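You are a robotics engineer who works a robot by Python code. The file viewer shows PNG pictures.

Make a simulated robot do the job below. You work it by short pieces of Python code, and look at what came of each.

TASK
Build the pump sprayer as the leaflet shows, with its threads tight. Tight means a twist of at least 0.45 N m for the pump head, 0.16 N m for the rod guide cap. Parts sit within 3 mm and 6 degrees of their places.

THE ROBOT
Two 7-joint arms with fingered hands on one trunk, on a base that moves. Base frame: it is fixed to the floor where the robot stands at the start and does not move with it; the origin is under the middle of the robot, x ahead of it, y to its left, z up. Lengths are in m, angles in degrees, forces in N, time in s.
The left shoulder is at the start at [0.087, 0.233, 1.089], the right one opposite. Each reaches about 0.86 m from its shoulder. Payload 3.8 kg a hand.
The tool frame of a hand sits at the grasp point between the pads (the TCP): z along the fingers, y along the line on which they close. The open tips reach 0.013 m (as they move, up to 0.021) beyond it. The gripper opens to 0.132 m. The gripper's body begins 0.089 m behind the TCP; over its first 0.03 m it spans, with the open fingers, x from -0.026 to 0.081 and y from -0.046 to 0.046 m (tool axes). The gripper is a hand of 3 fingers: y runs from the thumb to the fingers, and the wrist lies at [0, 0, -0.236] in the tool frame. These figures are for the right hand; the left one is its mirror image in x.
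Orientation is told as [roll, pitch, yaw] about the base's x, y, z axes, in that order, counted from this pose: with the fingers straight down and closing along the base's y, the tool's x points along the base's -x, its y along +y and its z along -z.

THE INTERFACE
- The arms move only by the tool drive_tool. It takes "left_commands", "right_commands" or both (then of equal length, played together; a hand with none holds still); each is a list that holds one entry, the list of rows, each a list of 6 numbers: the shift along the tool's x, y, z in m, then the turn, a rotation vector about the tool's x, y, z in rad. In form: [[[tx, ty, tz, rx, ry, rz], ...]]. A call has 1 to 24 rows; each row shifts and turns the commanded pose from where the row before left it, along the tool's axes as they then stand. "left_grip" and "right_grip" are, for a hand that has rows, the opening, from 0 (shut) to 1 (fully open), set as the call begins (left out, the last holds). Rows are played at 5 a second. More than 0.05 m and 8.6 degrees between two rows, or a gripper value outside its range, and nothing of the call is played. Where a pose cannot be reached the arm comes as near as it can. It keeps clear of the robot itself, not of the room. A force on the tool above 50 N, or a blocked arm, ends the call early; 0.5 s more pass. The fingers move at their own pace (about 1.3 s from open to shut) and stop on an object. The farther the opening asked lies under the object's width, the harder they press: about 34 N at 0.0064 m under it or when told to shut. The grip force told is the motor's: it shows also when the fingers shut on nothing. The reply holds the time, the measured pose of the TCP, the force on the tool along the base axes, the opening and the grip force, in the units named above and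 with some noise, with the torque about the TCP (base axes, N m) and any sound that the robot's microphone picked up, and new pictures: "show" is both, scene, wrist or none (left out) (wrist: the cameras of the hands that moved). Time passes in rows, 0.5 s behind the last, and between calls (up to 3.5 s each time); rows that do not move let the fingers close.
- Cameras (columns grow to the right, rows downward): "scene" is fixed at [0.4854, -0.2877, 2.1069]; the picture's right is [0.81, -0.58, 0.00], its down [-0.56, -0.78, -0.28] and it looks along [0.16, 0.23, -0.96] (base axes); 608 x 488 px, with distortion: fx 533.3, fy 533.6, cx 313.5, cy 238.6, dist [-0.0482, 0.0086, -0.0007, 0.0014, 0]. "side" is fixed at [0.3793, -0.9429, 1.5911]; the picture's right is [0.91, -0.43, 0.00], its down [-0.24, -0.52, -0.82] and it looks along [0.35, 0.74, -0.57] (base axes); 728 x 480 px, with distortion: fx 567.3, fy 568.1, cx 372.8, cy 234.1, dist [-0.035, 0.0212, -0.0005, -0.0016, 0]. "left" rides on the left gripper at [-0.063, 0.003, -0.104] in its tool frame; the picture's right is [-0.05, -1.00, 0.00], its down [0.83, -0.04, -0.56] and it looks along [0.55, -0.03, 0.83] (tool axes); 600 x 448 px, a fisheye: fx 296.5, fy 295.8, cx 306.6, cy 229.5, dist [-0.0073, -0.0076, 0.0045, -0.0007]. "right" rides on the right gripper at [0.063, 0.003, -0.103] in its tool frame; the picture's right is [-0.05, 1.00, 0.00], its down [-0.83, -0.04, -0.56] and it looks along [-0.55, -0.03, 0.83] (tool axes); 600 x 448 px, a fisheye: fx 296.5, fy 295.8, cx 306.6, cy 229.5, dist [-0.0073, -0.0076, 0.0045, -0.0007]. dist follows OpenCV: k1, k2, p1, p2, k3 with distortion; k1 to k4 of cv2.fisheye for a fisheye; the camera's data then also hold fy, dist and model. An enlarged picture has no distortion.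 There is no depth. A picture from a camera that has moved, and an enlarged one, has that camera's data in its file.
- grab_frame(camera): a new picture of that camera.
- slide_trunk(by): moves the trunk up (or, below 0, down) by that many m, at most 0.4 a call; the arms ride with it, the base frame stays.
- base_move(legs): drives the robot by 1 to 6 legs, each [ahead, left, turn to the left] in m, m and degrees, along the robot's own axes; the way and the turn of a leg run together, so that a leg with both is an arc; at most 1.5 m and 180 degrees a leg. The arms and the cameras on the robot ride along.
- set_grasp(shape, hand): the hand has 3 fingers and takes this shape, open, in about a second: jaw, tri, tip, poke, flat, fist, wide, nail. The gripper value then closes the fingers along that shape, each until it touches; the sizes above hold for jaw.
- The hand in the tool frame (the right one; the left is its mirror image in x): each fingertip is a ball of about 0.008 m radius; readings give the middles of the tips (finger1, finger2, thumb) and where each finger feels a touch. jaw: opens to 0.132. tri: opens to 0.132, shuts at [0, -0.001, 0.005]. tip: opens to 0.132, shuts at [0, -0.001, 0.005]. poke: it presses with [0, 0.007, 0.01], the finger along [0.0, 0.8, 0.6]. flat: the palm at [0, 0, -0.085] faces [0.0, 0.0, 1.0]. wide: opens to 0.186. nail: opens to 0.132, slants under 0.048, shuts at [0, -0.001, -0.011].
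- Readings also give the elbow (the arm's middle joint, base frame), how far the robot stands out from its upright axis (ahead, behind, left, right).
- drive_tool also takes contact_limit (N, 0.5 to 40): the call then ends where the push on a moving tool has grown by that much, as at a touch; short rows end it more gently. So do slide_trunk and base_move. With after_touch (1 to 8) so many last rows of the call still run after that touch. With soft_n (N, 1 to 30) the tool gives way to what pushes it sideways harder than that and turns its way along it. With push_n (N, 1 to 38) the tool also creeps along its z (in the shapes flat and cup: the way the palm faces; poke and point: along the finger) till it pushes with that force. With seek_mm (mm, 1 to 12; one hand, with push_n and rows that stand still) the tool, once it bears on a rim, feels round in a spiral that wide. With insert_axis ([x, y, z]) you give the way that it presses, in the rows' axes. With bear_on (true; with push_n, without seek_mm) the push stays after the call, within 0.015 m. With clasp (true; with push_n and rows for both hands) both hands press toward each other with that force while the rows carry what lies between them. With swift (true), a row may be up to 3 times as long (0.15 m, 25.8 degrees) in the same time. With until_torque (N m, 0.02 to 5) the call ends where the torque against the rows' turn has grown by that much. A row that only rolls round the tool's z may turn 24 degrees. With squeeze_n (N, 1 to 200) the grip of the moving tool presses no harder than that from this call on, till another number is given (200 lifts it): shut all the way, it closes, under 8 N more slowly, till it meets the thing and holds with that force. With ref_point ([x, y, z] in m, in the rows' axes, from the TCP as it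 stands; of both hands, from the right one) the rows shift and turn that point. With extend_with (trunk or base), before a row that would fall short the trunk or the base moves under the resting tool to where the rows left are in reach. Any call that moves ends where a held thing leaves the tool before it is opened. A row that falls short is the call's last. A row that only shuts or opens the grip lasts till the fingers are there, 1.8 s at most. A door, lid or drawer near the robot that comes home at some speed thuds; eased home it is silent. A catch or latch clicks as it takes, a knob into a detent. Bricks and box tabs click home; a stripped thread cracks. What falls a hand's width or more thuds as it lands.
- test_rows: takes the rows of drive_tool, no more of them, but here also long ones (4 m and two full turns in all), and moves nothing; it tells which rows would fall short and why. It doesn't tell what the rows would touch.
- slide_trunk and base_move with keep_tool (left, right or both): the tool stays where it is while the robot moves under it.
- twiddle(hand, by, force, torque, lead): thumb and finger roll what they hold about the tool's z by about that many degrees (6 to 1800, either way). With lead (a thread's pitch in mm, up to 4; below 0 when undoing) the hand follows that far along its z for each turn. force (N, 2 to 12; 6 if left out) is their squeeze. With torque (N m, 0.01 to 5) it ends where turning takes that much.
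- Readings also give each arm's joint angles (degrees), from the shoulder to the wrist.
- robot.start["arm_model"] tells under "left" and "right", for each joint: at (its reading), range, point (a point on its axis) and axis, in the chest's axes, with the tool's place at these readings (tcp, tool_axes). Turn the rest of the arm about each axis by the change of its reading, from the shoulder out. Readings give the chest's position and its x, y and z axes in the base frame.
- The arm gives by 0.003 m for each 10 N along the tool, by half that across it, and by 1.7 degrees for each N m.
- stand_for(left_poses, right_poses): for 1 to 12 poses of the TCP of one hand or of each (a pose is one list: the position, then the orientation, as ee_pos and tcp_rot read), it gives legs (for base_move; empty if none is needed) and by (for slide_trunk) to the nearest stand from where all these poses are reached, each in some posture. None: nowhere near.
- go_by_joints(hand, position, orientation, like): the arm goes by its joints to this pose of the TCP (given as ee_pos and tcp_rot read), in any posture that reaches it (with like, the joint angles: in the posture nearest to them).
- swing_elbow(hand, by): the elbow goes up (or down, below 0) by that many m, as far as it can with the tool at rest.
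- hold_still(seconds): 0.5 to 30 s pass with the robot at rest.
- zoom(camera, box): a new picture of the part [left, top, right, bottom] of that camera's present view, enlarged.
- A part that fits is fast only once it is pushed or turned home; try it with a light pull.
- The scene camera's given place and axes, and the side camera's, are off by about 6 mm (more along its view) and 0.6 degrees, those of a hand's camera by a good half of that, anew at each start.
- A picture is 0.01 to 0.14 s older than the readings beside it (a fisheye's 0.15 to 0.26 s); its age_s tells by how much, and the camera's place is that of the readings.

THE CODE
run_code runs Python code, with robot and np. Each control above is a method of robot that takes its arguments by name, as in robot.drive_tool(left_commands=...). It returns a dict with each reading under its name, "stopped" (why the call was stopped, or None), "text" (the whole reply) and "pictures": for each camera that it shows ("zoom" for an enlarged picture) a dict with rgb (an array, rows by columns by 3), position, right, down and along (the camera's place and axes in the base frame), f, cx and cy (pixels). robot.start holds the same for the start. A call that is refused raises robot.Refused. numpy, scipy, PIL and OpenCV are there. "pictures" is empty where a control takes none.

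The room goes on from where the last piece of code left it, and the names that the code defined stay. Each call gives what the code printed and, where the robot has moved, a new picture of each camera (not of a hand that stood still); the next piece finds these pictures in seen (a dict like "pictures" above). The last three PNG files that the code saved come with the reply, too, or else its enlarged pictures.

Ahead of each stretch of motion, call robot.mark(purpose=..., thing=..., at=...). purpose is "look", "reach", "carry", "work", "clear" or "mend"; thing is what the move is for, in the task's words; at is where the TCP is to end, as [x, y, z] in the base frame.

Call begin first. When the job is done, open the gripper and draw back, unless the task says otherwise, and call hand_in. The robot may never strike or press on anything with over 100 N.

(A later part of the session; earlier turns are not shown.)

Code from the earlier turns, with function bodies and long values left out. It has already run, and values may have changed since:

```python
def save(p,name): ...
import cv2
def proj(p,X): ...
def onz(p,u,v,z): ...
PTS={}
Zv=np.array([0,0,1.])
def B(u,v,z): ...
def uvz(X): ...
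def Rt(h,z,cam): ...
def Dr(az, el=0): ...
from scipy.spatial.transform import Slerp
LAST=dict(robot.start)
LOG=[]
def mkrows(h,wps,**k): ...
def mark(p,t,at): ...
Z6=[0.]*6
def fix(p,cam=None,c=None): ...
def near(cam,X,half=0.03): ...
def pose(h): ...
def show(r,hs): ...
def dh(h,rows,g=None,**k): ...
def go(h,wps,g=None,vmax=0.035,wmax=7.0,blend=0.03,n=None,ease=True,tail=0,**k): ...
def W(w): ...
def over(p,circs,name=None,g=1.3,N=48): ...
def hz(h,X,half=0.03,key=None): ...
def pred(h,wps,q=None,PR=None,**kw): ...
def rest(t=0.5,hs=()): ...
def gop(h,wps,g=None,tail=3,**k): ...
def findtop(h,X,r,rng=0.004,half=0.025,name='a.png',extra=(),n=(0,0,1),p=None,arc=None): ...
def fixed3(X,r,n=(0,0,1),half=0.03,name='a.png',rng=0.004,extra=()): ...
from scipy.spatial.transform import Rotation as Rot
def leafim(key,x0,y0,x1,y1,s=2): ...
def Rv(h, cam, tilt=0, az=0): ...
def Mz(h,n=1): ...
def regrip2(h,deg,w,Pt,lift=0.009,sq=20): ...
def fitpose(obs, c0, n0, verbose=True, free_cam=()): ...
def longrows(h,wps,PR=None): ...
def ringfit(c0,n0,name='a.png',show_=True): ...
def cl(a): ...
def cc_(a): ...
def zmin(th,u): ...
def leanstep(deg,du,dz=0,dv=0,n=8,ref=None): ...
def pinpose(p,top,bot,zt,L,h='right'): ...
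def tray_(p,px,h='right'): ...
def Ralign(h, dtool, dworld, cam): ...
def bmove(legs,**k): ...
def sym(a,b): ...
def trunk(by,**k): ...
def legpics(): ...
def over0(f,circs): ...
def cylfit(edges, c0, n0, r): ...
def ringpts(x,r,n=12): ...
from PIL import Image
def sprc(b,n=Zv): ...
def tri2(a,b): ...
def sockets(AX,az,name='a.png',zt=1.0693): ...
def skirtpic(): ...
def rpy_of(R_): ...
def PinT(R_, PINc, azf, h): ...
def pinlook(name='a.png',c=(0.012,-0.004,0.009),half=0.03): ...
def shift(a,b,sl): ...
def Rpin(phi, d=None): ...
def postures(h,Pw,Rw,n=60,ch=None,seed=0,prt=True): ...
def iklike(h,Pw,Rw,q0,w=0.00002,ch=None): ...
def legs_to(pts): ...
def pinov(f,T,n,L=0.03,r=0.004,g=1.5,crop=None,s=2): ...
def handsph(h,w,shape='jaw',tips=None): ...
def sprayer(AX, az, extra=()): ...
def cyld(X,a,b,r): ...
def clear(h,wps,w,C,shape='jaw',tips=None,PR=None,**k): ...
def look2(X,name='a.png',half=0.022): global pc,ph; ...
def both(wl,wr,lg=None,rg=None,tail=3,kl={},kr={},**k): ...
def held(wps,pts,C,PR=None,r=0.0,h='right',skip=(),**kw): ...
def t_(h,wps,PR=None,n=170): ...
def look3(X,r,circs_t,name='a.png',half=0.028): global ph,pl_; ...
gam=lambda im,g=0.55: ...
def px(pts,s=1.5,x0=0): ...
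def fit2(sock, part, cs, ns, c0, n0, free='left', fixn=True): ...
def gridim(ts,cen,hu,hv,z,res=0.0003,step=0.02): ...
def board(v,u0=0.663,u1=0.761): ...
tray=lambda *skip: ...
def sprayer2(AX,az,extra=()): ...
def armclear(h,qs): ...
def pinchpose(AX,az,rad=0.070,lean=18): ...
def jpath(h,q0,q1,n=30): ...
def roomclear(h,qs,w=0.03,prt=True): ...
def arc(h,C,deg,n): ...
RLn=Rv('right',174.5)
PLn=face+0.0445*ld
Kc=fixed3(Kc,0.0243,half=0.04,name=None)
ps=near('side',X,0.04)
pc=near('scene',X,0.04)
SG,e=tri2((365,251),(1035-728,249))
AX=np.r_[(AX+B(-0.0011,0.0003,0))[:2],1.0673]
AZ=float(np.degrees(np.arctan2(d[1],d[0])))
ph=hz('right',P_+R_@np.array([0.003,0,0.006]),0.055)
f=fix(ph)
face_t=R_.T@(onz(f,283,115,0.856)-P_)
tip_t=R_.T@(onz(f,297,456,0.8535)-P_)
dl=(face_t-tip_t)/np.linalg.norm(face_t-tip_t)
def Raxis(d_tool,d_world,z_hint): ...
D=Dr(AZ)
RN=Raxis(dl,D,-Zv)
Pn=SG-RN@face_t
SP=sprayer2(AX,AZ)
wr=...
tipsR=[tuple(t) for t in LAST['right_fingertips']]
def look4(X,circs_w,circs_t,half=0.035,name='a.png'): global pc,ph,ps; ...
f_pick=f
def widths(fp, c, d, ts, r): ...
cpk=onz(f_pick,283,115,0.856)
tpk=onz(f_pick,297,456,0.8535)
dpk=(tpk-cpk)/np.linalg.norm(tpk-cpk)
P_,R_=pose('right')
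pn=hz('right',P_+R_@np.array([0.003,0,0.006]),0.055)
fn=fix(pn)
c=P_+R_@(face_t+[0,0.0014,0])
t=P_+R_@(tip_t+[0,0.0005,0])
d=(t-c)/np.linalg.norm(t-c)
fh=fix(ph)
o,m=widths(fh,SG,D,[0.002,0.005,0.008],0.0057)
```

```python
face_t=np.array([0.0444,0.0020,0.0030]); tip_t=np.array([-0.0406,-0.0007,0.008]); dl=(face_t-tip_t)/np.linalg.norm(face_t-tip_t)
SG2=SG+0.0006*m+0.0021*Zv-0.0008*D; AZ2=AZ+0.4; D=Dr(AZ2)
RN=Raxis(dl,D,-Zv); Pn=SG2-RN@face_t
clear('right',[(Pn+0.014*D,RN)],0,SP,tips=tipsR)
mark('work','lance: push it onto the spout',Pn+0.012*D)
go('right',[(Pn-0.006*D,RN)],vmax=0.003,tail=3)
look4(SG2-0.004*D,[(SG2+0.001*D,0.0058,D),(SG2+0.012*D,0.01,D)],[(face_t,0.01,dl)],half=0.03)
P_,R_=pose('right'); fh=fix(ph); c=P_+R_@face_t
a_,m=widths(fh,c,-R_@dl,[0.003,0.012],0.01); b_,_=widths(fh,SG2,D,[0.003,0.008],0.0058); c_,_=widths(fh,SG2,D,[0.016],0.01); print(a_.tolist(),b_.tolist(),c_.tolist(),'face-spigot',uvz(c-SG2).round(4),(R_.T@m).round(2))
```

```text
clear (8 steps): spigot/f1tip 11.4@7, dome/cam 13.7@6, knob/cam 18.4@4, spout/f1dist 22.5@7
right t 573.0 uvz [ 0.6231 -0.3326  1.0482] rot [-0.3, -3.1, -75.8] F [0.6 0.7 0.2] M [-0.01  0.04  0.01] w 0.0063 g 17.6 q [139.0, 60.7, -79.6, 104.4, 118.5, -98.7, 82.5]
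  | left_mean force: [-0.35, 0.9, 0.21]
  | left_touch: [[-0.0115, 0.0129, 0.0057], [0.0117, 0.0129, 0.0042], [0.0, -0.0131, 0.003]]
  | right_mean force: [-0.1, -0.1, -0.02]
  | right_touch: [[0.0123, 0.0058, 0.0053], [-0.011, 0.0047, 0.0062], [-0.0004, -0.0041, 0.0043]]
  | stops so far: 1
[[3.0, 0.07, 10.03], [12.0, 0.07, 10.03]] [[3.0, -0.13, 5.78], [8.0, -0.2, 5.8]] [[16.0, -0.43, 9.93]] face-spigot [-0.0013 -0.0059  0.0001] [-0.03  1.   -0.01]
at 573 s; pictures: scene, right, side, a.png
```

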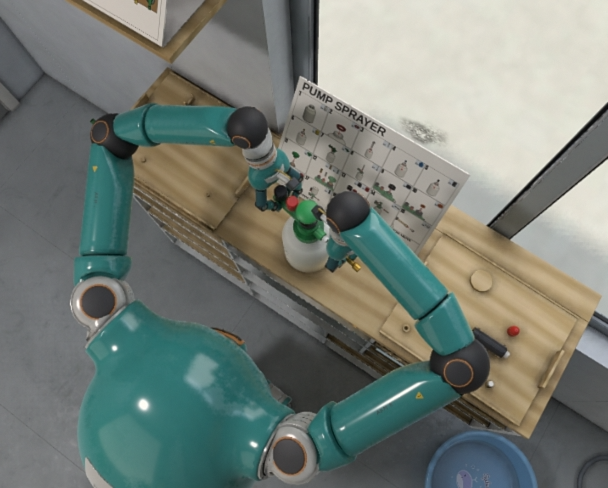

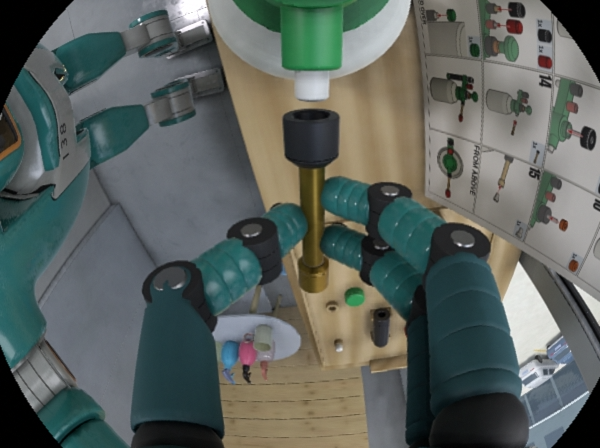

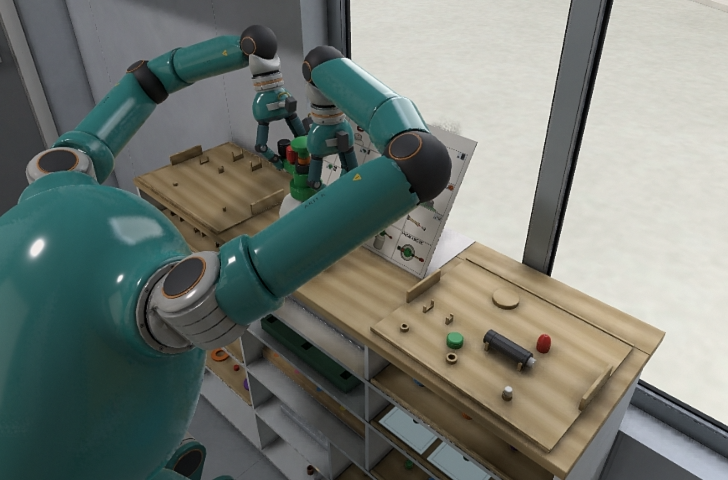

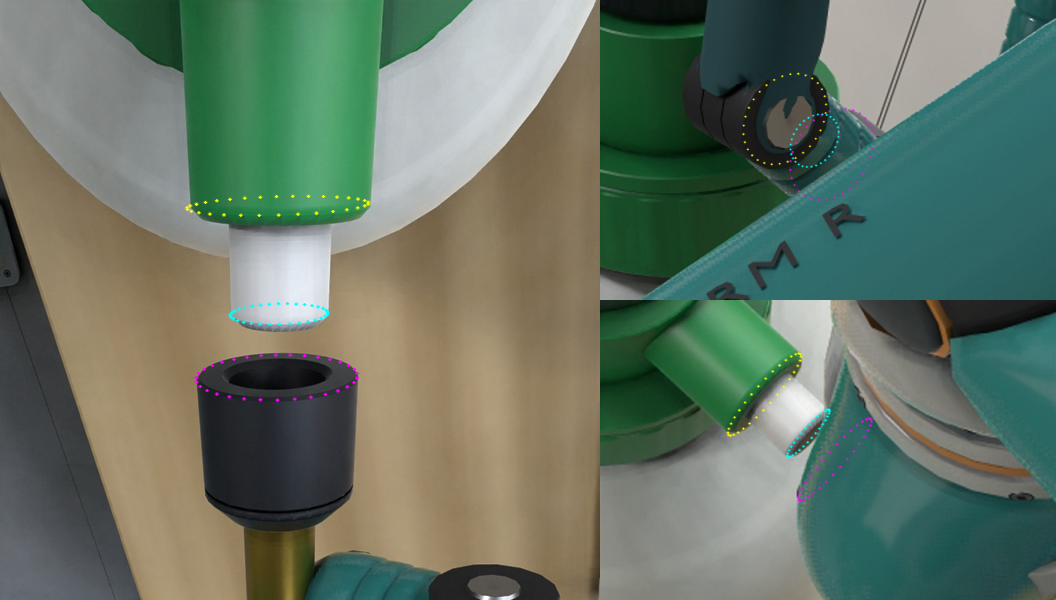

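```python
P_,R_=pose('right'); P1=P_+0.0004*R_[:,1]
go('right',[(P1+0.004*D,RN),(P1+0.024*D,RN)],vmax=0.002,blend=0,ease=False,contact_limit=9)
rest(0.5,['left','right']); P_,R_=pose('right'); print('depth',((P_+R_@face_t-SG2)@D*1e3).round(1))
look4(SG2+0.004*D,[(SG2+0.012*D,0.01,D)],[(face_t,0.01,dl)],half=0.035)
```

```text
STOPPED: stopped in row 13 (right hand): the force on the tool changed by as much as was asked; the commanded pose now lies on the row's line, as far along as the tool got
right t 576.4 uvz [ 0.6269 -0.313   1.0473] rot [0.1, -4.0, -76.0] F [ 0.4 -1.3  0.9] M [-0.02  0.03  0.  ] w 0.0061 g 18.2 q [139.3, 56.8, -79.8, 101.8, 118.0, -99.0, 83.8]
  | left_touch: [[-0.0116, 0.0134, 0.0047], [0.011, 0.0132, 0.0043], [0.0, -0.0129, 0.0029]]
  | right_touch: [[0.0123, 0.0065, 0.0047], [-0.0109, 0.0047, 0.0064], [0.0001, -0.0047, 0.0036]]
  | heard: snap
  | stops so far: 1
  | stopped in row 13 (right hand): the force on the tool changed by as much as was asked; the commanded pose now lies on the row's line, as far along as the tool got
left t 576.9 uvz [ 0.6539 -0.153   1.0429] rot [0.2, -17.8, -78.7] F [0.2 3.5 0. ] M [-0.02 -0.06  0.01] w 0.0229 g 28.0 q [118.1, 62.7, -56.9, 100.8, -65.0, 94.0, -118.8]
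right t 576.9 uvz [ 0.627  -0.3132  1.0475] rot [0.0, -3.1, -75.6] F [-0.3 -1.5 -0.7] M [-0.03 -0.02 -0.03] w 0.0061 g 17.3 q [139.1, 57.3, -79.5, 102.2, 117.9, -98.5, 83.4]
  | left_mean force: [-0.68, 2.14, 0.16]
  | left_touch: [[-0.0127, 0.0135, 0.0046], [0.0104, 0.0126, 0.0036], [0.0003, -0.0133, 0.0037]]
  | right_mean force: [0.86, -1.6, 0.32]
  | right_touch: [[0.0119, 0.0055, 0.0051], [-0.0114, 0.0058, 0.0059], [0.0002, -0.0039, 0.0052]]
  | stops so far: 1
depth 13.7
at 577 s; pictures: scene, right, side, a.png
```

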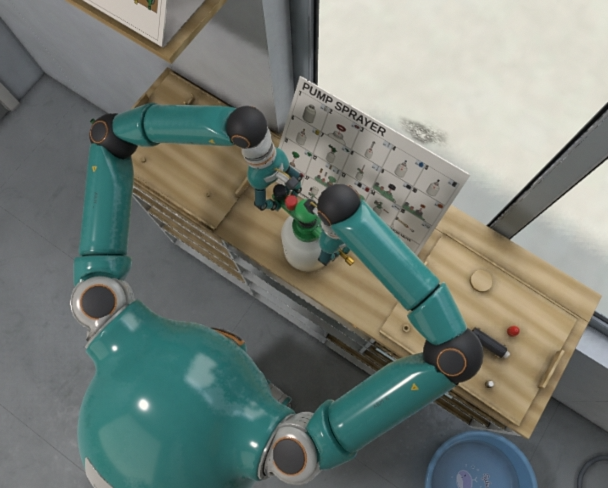

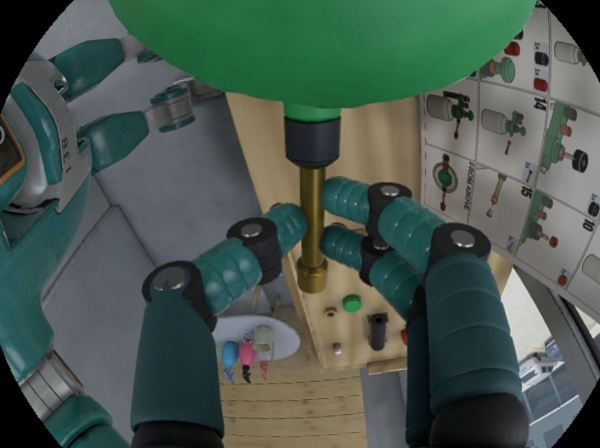

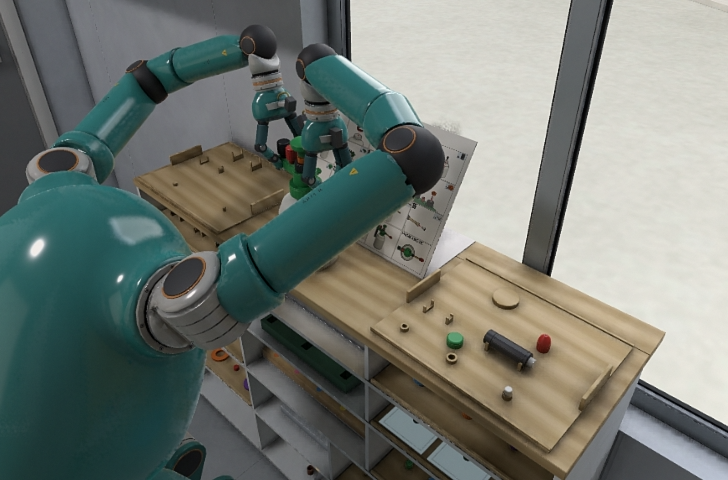

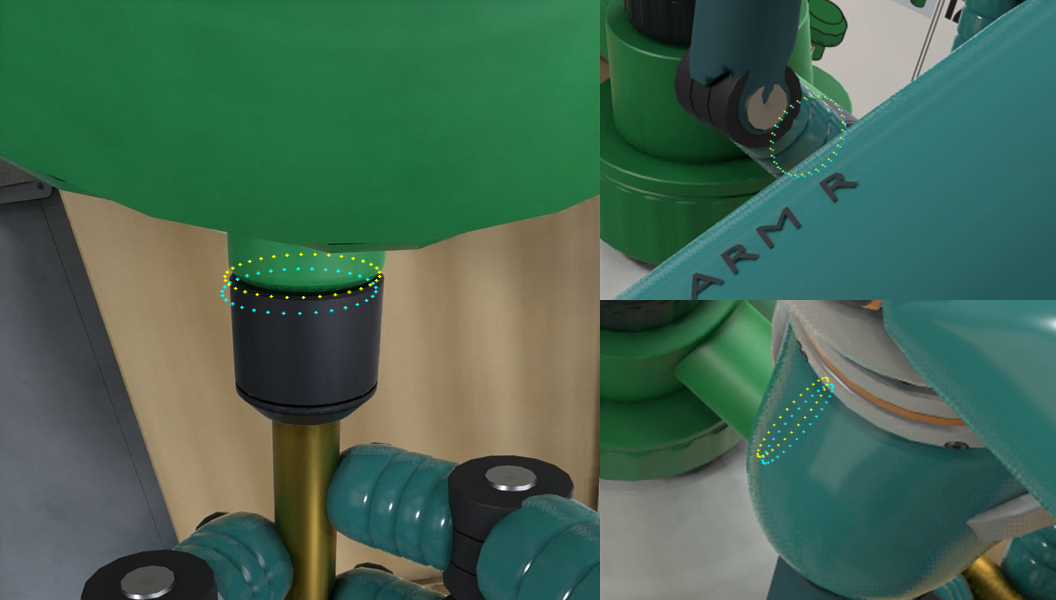

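```python
P_,R_=pose('right')
go('right',[(P_-0.0075*D,None)],vmax=0.0015,ease=False,tail=3); show(LAST,['left']) if False else None
print('left',uvz(pose('left')[0]).round(4),'right F along',uvz(LAST['right_mean force'])@uvz(D))
a=ph; b=hz('right',pose('right')[0]+pose('right')[1]@face_t,0.03); Image.fromarray(np.hstack([gam(a['rgb'],0.7),gam(b['rgb'],0.7)])).save('a.png')
```

```text
right t 578.8 uvz [ 0.626  -0.3176  1.048 ] rot [0.1, -3.1, -75.7] F [ 2.2  7.2 -0.1] M [ 0.02 -0.02 -0.01] w 0.0061 g 17.9 q [139.0, 58.1, -79.3, 102.8, 118.0, -98.6, 83.5]
  | left_mean force: [0.82, -5.75, 0.1]
  | left_touch: [[-0.0116, 0.0129, 0.004], [0.0112, 0.013, 0.0036], [-0.0001, -0.0134, 0.0025]]
  | right_mean force: [-0.88, 6.91, -0.84]
  | right_touch: [[0.0118, 0.0058, 0.0045], [-0.0101, 0.0052, 0.0059], [-0.0005, -0.0037, 0.0034]]
  | stops so far: 1
left [ 0.6536 -0.1565  1.0434] right F along 6.936973906083473
at 579 s; pictures: scene, right, side, a.png
```

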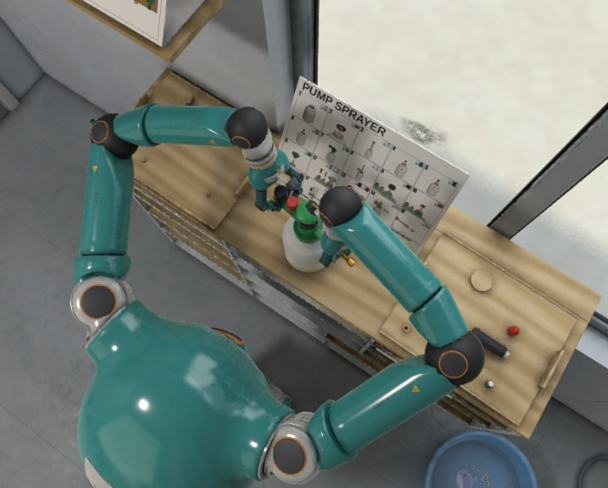

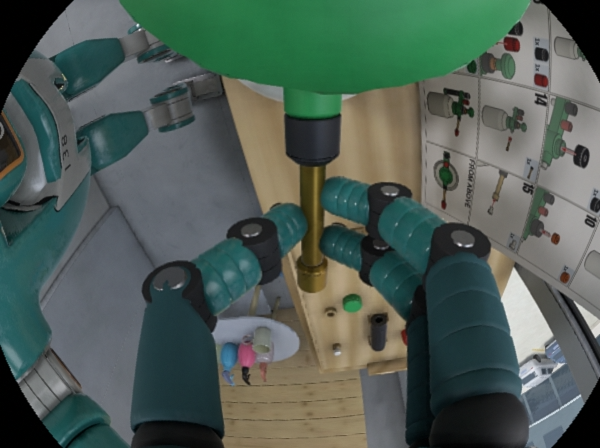

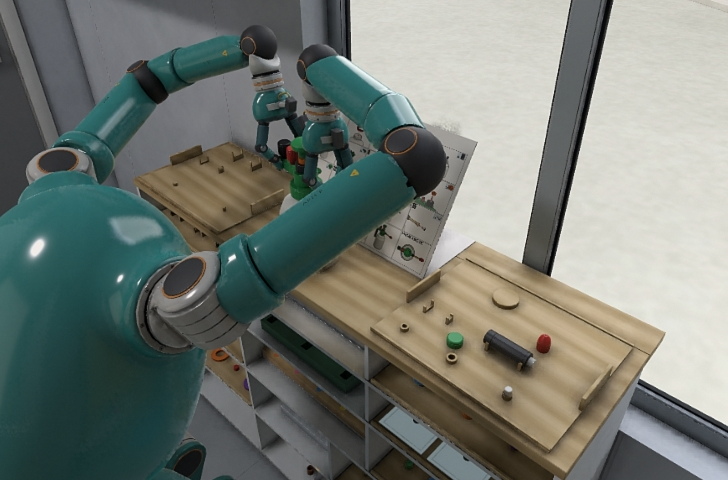

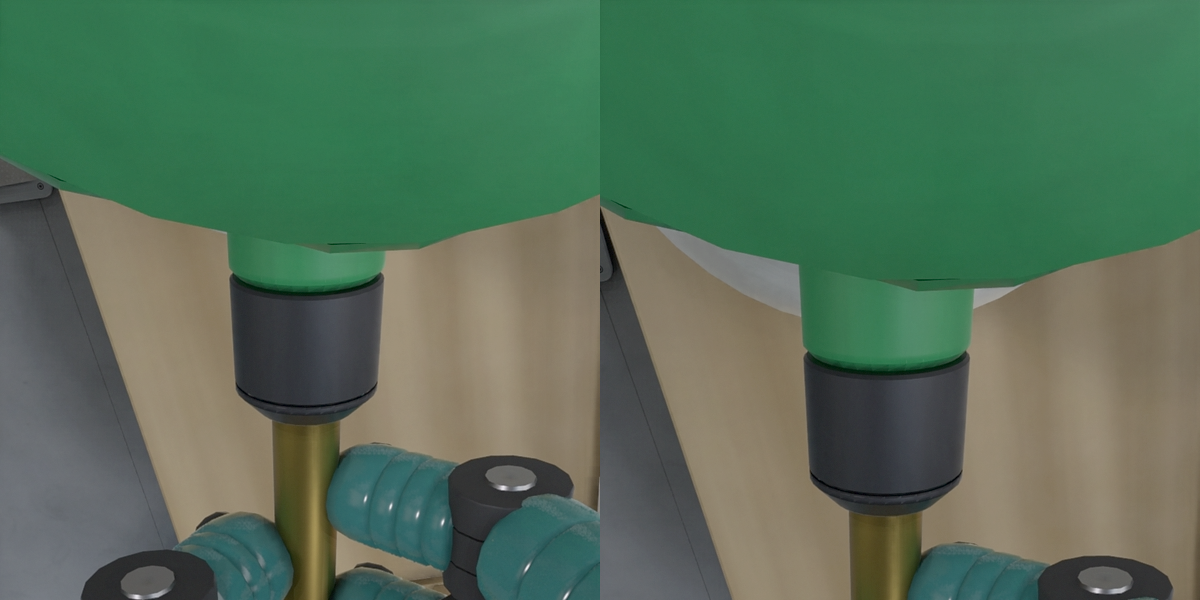

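```python
P_,R_=pose('right')
mark('clear','lance',P_+0.04*Zv-0.04*D)
go('right',[(P_+0.0032*D,None)],n=2,ease=False)
dh('right',[Z6]*2,W(0.026))
P_,R_=pose('right'); SP=sprayer2(AX,AZ,['lance']); SW=PTS['pswirl'].copy(); RS=Rv('right',81)
wr=[(P_-0.012*D+0.028*Zv,R_,0.014),(P_-0.09*D+0.04*Zv,RS),(B(0.61,-0.62,1.0),RS),(SW+0.035*Zv-RS@np.array([0.006,0,0]),RS)]
m=clear('right',wr,0.024,SP+tray('lance'))
mark('reach','swirl insert',SW)
if m>0.004: gop('right',wr,g=W(0.024),vmax=0.04,blend=0.015,tail=3)
SW=findtop('right',SW,[0.0055],rng=0.003,half=0.022,extra=[(-0.007,0.006),(-0.009,0.008)],name=None)
ps=near('side',SW-0.008*Zv,0.02)
Image.fromarray(np.hstack([findtop.im,cv2.resize(over(ps,[(SW,0.005,Zv),(SW-0.007*Zv,0.006,Zv),(SW-0.009*Zv,0.008,Zv)],N=16),(912,600))])).save('a.png')
X=SG2-0.073*D; ps2=near('side',X,0.03); pc2=near('scene',X,0.03)
Image.fromarray(np.hstack([over(ps2,[(X,0.0075,D)],N=16)[:479],over(pc2,[(X,0.0075,D)],N=16)[:479]])).save('b.png')
```

```text
right t 579.3 uvz [ 0.6265 -0.3152  1.0478] rot [0.1, -3.2, -75.8] F [1.3 2.9 1.1] M [ 0.02 -0.03 -0.01] w 0.0064 g 18.1 q [139.0, 57.8, -79.3, 102.6, 117.9, -98.7, 83.6]
  | left_touch: [[-0.012, 0.0133, 0.0044], [0.0108, 0.0126, 0.0042], [-0.0002, -0.0124, 0.0028]]
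  | right_touch: [[0.0117, 0.0059, 0.005], [-0.011, 0.0043, 0.0064], [-0.0006, -0.0036, 0.0036]]
  | stops so far: 1
right t 580.7 uvz [ 0.6253 -0.3173  1.0481] rot [0.0, -3.6, -75.6] F [-0.5  0.5 -0.5] M [ 0.01 -0.03 -0.02] w 0.026 g 0.0 q [139.0, 57.9, -79.3, 102.6, 117.9, -98.9, 83.5]
  | left_mean force: [0.57, -2.48, -0.09]
  | left_touch: [[-0.0117, 0.013, 0.0049], [0.0124, 0.0127, 0.0042], [0.0002, -0.0125, 0.003]]
  | right_mean force: [-0.19, 0.87, 0.19]
  | stops so far: 1
  clear (128 steps): lance/f1tip 3.4@0, dome/cam 17.2@0, spigot/f1tip 20.3@0, knob/cam 22.1@0
fit [ 0.6082 -0.7555  0.8647] r 5.62 inl 0.42 shift [ 1.1 -3.3  0. ] tool [-0.4249  0.0333  0.2105]
at 581 s; pictures: scene, right, side, a.png, b.png
```

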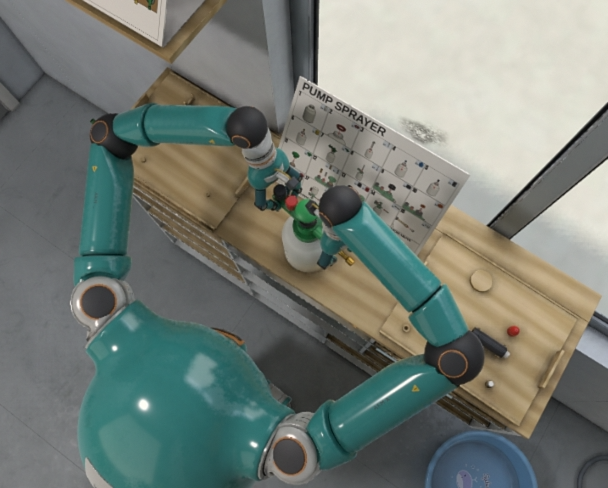

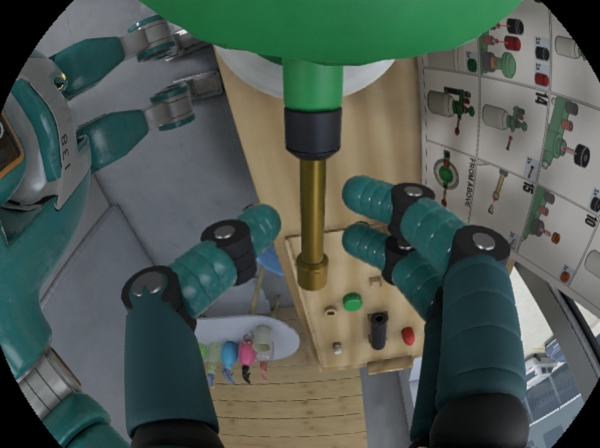

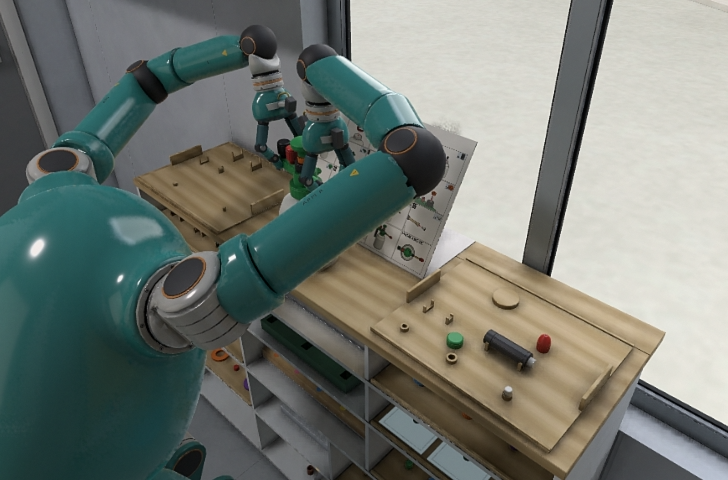

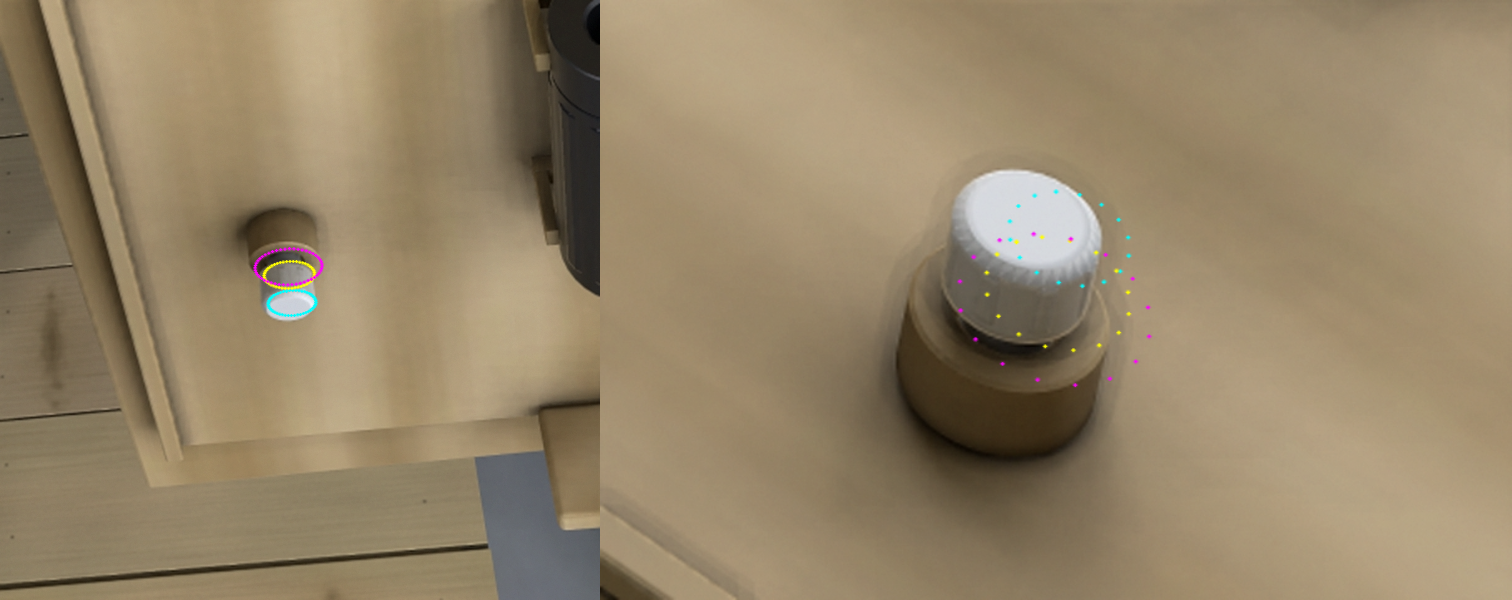

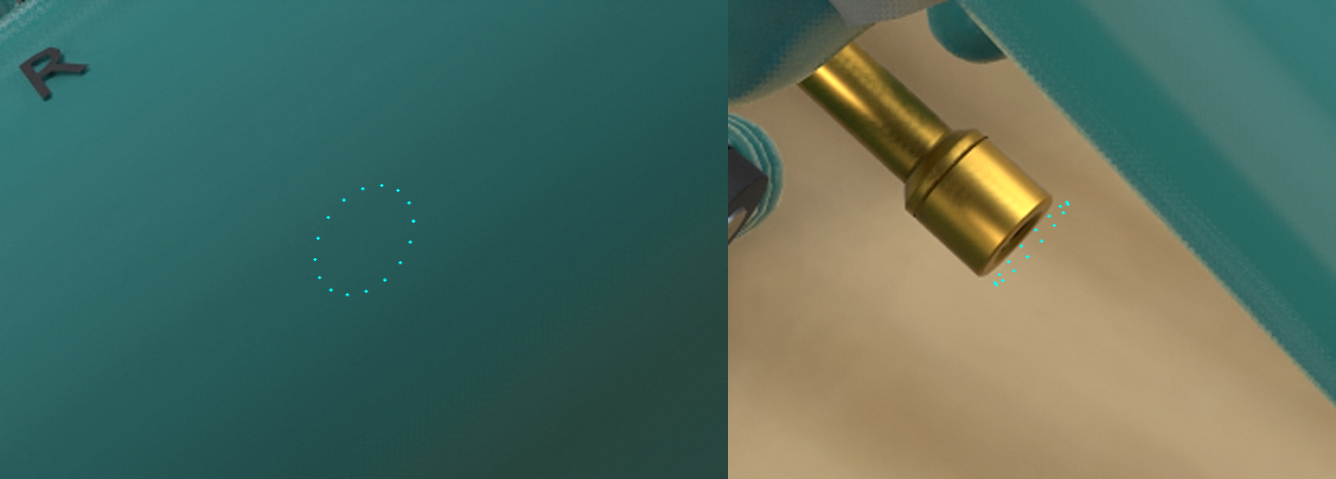

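```python
SW=PTS['pswirl'].copy()
wr=[(P_-0.008*D+0.028*Zv,R_,0.014),(P_-0.09*D+0.04*Zv,RS),(B(0.61,-0.62,1.0),RS),(SW+0.035*Zv-RS@np.array([0.006,0,0]),RS)]
gop('right',wr,g=W(0.024),vmax=0.04,blend=0.012,tail=3)
SW=findtop('right',SW,[0.005],rng=0.003,half=0.02,extra=[(-0.008,0.0062),(-0.0095,0.0082)],name='a.png')
X=SG2-0.071*D; ps2=near('side',X,0.03); pc2=near('scene',X,0.03)
Image.fromarray(np.hstack([over(ps2,[(X,0.0075,D)],N=16)[:479],over(pc2,[(X,0.0075,D)],N=16)[:479]])).save('b.png')
Kc=fixed3(Kc,0.0243,half=0.04,name=None); Sk=fixed3(Kc-0.0872*Zv,0.0335,half=0.05,name=None,rng=0.005); print(uvz(Kc-Sk))
```

```text
right t 584.6 uvz [ 0.6061 -0.7581  0.899 ] rot [-0.1, 0.2, -78.1] F [-0.3  0.2  0.8] M [ 0.02  0.02 -0.02] w 0.0242 g 0.1 q [105.8, 113.8, -86.3, 100.0, 105.7, -81.5, 18.1]
  | left_mean force: [-0.36, -0.38, 0.26]
  | left_touch: [[-0.0113, 0.013, 0.005], [0.0121, 0.0137, 0.0042], [0.0004, -0.0126, 0.0028]]
  | right_mean force: [-0.21, -0.13, -0.39]
  | stops so far: 1
fit [ 0.6061 -0.7522  0.8647] r 5.32 inl 0.57 shift [-1.  0.  0.] tool [ 0.0057 -0.0009  0.0343]
fixed [ 0.642  -0.226   1.1148] [0.12, 0.12] [(np.float64(24.0), np.float64(0.78)), (np.float64(24.15), np.float64(0.5))]
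fixed [ 0.6412 -0.2275  1.0278] [0.56, 0.56] [(np.float64(33.42), np.float64(0.39)), (np.float64(33.46), np.float64(0.56))]
[0.0007 0.0015 0.087 ]
at 585 s; pictures: scene, right, side, a.png, b.png
```

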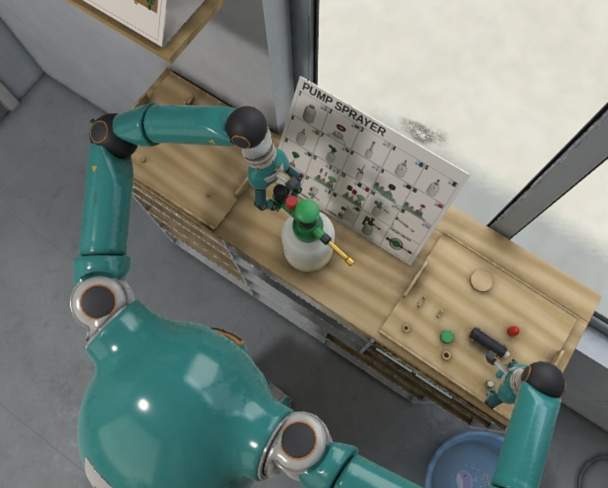

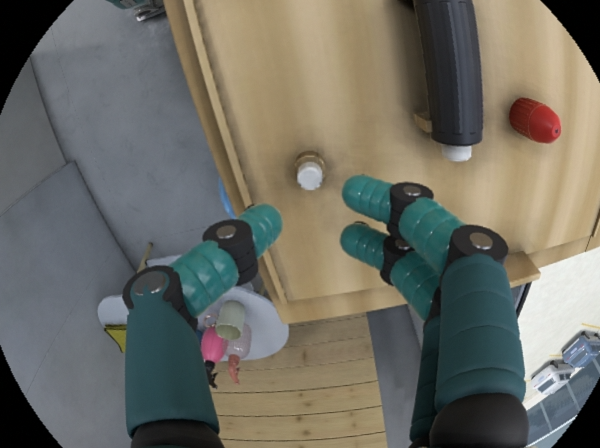

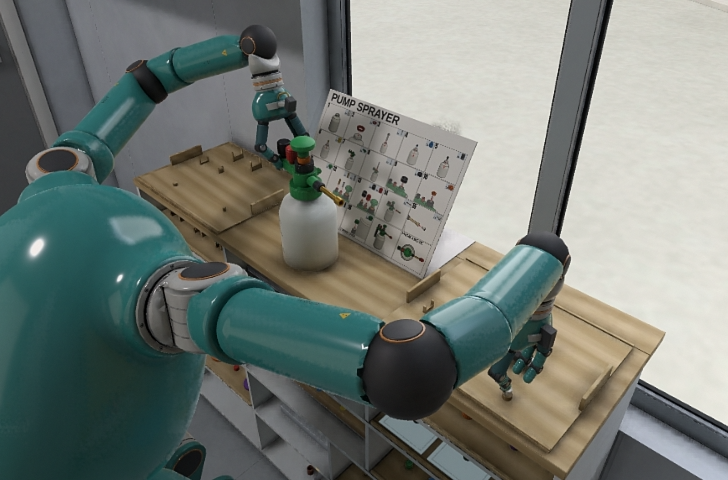

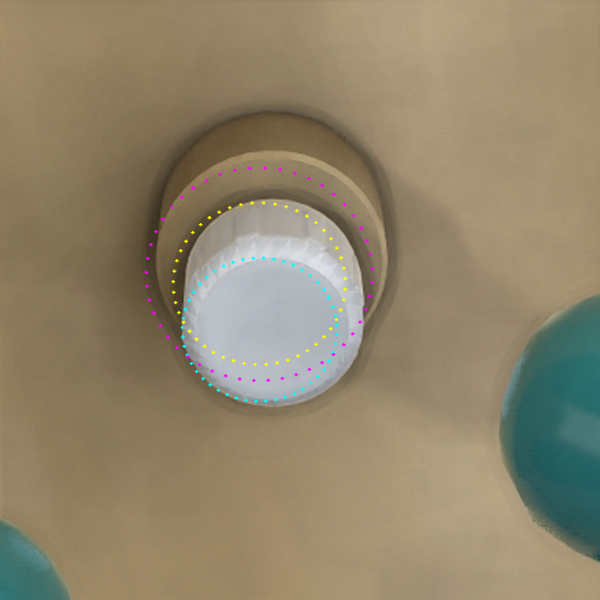

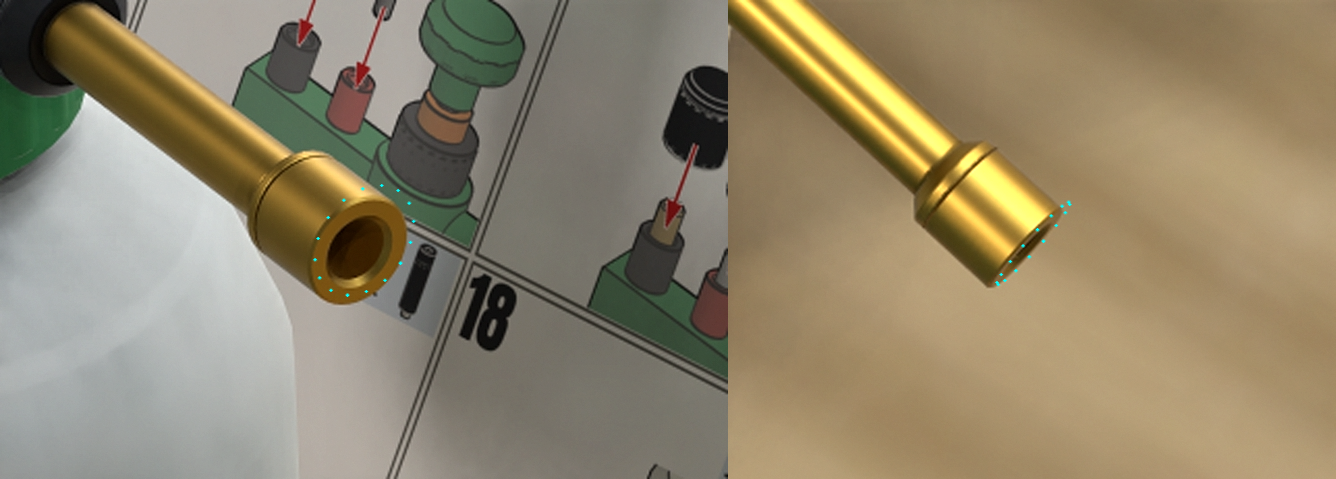

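```python
fs,fc=fix(ps2),fix(pc2); LT,e=tri2((359,250),(1027-728,246)); print('lance tip',uvz(LT).round(4),e)
AX=np.r_[((Kc+Sk)/2)[:2],1.0673]; d=uvz(AX-0.025*Zv-LT); print('az',np.degrees(np.arctan2(d[1],d[0])),'radius',np.hypot(*d[:2]),'dz',d[2])
P_,R_=pose('right'); SW=SW+R_@np.array([0.0003,0.00085,0])
Pg=SW-RS@np.array([0.006,0.0008,0.0]); Pg[2]=0.8657
go('right',[(Pg+0.012*Zv,RS)],vmax=0.012,ease=False)
go('right',[(Pg,RS)],vmax=0.004,ease=False,contact_limit=2)
P_,R_=pose('right'); print('in tool',(R_.T@(SW-P_)).round(4))
dh('right',[Z6]*5,0,squeeze_n=7); print(LAST['right_fingertips'])
P_,R_=pose('right'); ph=hz('right',P_+R_@np.array([0.006,0,0.006]),0.022); save(ph,'a.png'); save(near('side',SW-0.004*Zv,0.025),'b.png')
```

```text
lance tip [ 0.6207 -0.3527  1.0411] [0.01, 0.01]
az 80.56410473533161 radius 0.12770387095124416 dz 0.001231949827925849
right t 585.4 uvz [ 0.6044 -0.7576  0.8777] rot [-0.1, 0.2, -78.1] F [-0.1 -1.5  0.8] M [-0.03  0.03  0.06] w 0.0242 g 0.1 q [103.5, 113.4, -87.8, 100.8, 105.2, -77.6, 18.3]
  | left_touch: [[-0.0119, 0.0125, 0.0037], [0.0118, 0.0121, 0.0044], [0.0003, -0.0133, 0.0029]]
  | stops so far: 1
right t 586.7 uvz [ 0.6056 -0.7579  0.8652] rot [0.1, -0.2, -78.0] F [ 0.6  0.3 -0.1] M [-0.04 -0.01  0.  ] w 0.0242 g 0.1 q [102.3, 112.9, -88.5, 101.3, 104.3, -75.2, 18.8]
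  | left_touch: [[-0.012, 0.0134, 0.0051], [0.0125, 0.0131, 0.0044], [-0.0002, -0.0131, 0.0029]]
  | stops so far: 1
in tool [0.006  0.0004 0.0005]
right t 588.4 uvz [ 0.6057 -0.758   0.8653] rot [0.2, -0.2, -78.1] F [ 0.5 -0.4  1.4] M [ 0.02 -0.02  0.  ] w 0.0026 g 6.6 q [102.3, 113.0, -88.5, 101.3, 104.3, -75.3, 18.9]
  | left_mean force: [0.06, -0.15, 0.0]
  | left_touch: [[-0.0118, 0.0131, 0.0053], [0.0126, 0.0132, 0.004], [0.0, -0.0131, 0.0029]]
  | right_mean force: [-0.01, 0.22, 0.34]
  | right_touch: [[0.0079, 0.0061, 0.0065], -, [0.0027, -0.0054, 0.005]]
  | stops so far: 1
[[0.0123, 0.011, 0.0057], [-0.0108, 0.0039, 0.0025], [-0.0001, -0.0112, 0.0045]]
at 588 s; pictures: scene, right, side, a.png, b.png
```

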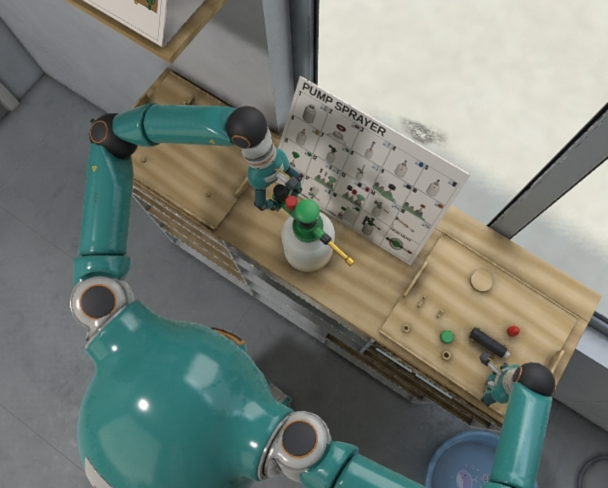

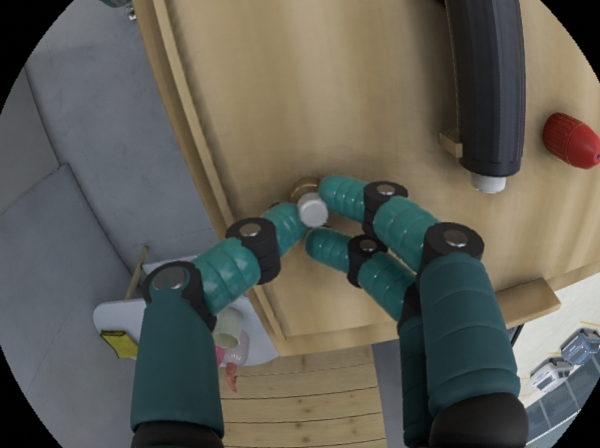

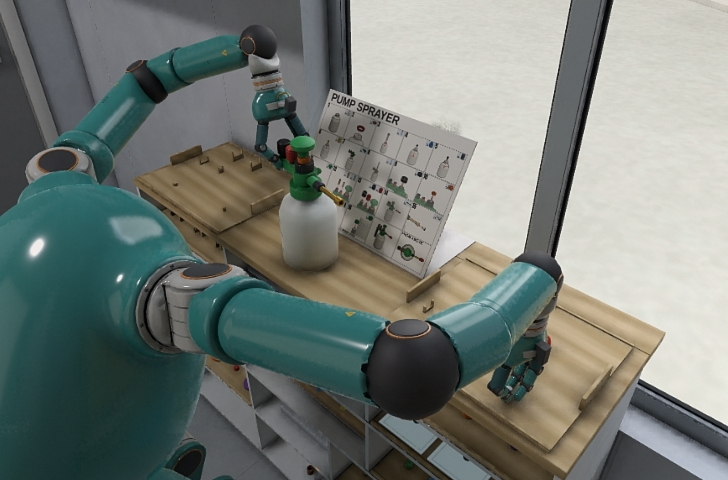

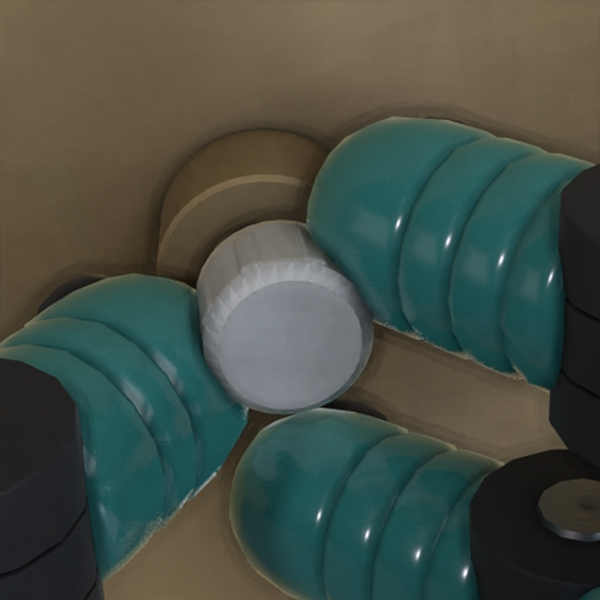

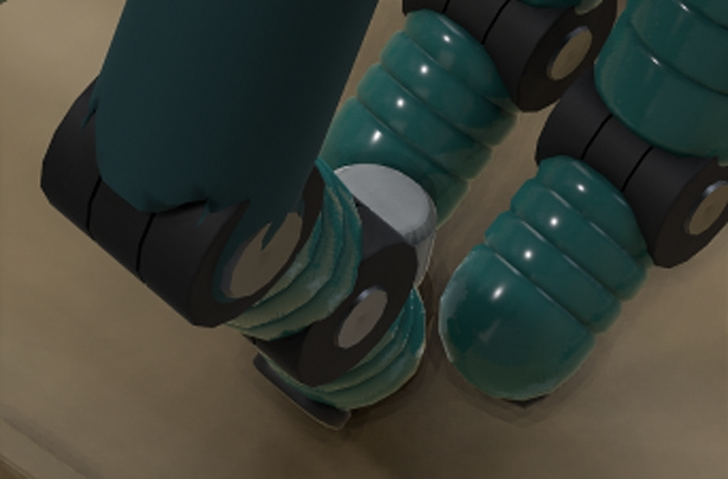

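```python
P_,R_=pose('right'); AZ=80.6; D=Dr(AZ)
mark('carry','swirl insert into the lance',LT-0.008*D)
go('right',[(P_+0.014*Zv,None,0.005),(P_+0.04*Zv,None)],vmax=0.013,blend=0,ease=False,tail=3); print(LAST['right_fingertips'])
P_,R_=pose('right'); Xm=P_+R_@np.array([0.006,0,0.008]); ph=hz('right',Xm,0.022); ps=near('side',Xm,0.025)
Image.fromarray(np.hstack([gam(ph['rgb'],0.75),cv2.resize(gam(ps['rgb'],0.75),(912,600))])).save('a.png')
RLv_=Rt('right',D,Zv); sl=Slerp([0,1],Rot.from_matrix([R_,RLv_]))
wr=[(B(0.615,-0.66,0.96),sl(0.3).as_matrix()),(B(0.615,-0.50,1.02),sl(0.75).as_matrix()),(LT-0.06*D,RLv_),(LT-0.01*D,RLv_)]
pred('right',wr); print(t_('right',wr,n=300))
```

```text
right t 590.1 uvz [ 0.606  -0.7571  0.9055] rot [0.2, -0.2, -78.1] F [ 0.6 -0.1  0.8] M [ 0.04 -0.01  0.01] w 0.0026 g 7.1 q [104.6, 114.1, -84.1, 100.5, 105.5, -82.2, 18.7]
  | left_mean force: [-0.3, -0.51, 0.29]
  | left_touch: [[-0.0114, 0.0127, 0.0045], [0.0115, 0.0128, 0.0036], [0.0006, -0.0125, 0.0029]]
  | right_mean force: [-0.29, -0.07, 0.16]
  | right_touch: [[0.0087, 0.006, 0.0063], -, [0.0031, -0.0053, 0.0043]]
  | stops so far: 1
[[0.0123, 0.011, 0.0057], [-0.0108, 0.0039, 0.0025], [-0.0001, -0.0112, 0.0045]]
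    [104. 114. -83. 100. 109. -82.  18.] 0.0 [ 0.31 -0.78  1.17]
    [105. 116. -81.  99. 129. -80.  15.] 0.0 [ 0.3  -0.78  1.18]
    [105. 117. -82. 103. 149. -73.  10.] 0.0 [ 0.29 -0.78  1.18]
    [ 145.  119. -124.  110.  161.  -63.    6.] 0.0 [ 0.29 -0.78  1.15]
    [ 161.  134. -136.  131.  156.  -46.   15.] 0.0378 [ 0.24 -0.79  1.08]
    [ 158.  130. -135.  139.  150.  -32.   22.] 0.0627 [ 0.25 -0.79  1.1 ]
    [ 158.  130. -135.  139.  150.  -32.   22.] 0.0627 [ 0.25 -0.79  1.1 ]
right hand would fall short: row 3, 4 (row 3: joint 1, 3, 5 at its end (1 is at the shoulder); short by 0.072 m and 18.0 degrees; another posture of the arm reaches the last pose; with extend_with the robot looks for a place from which the rows are in reach)
at 590 s; pictures: scene, right, side, a.png
```

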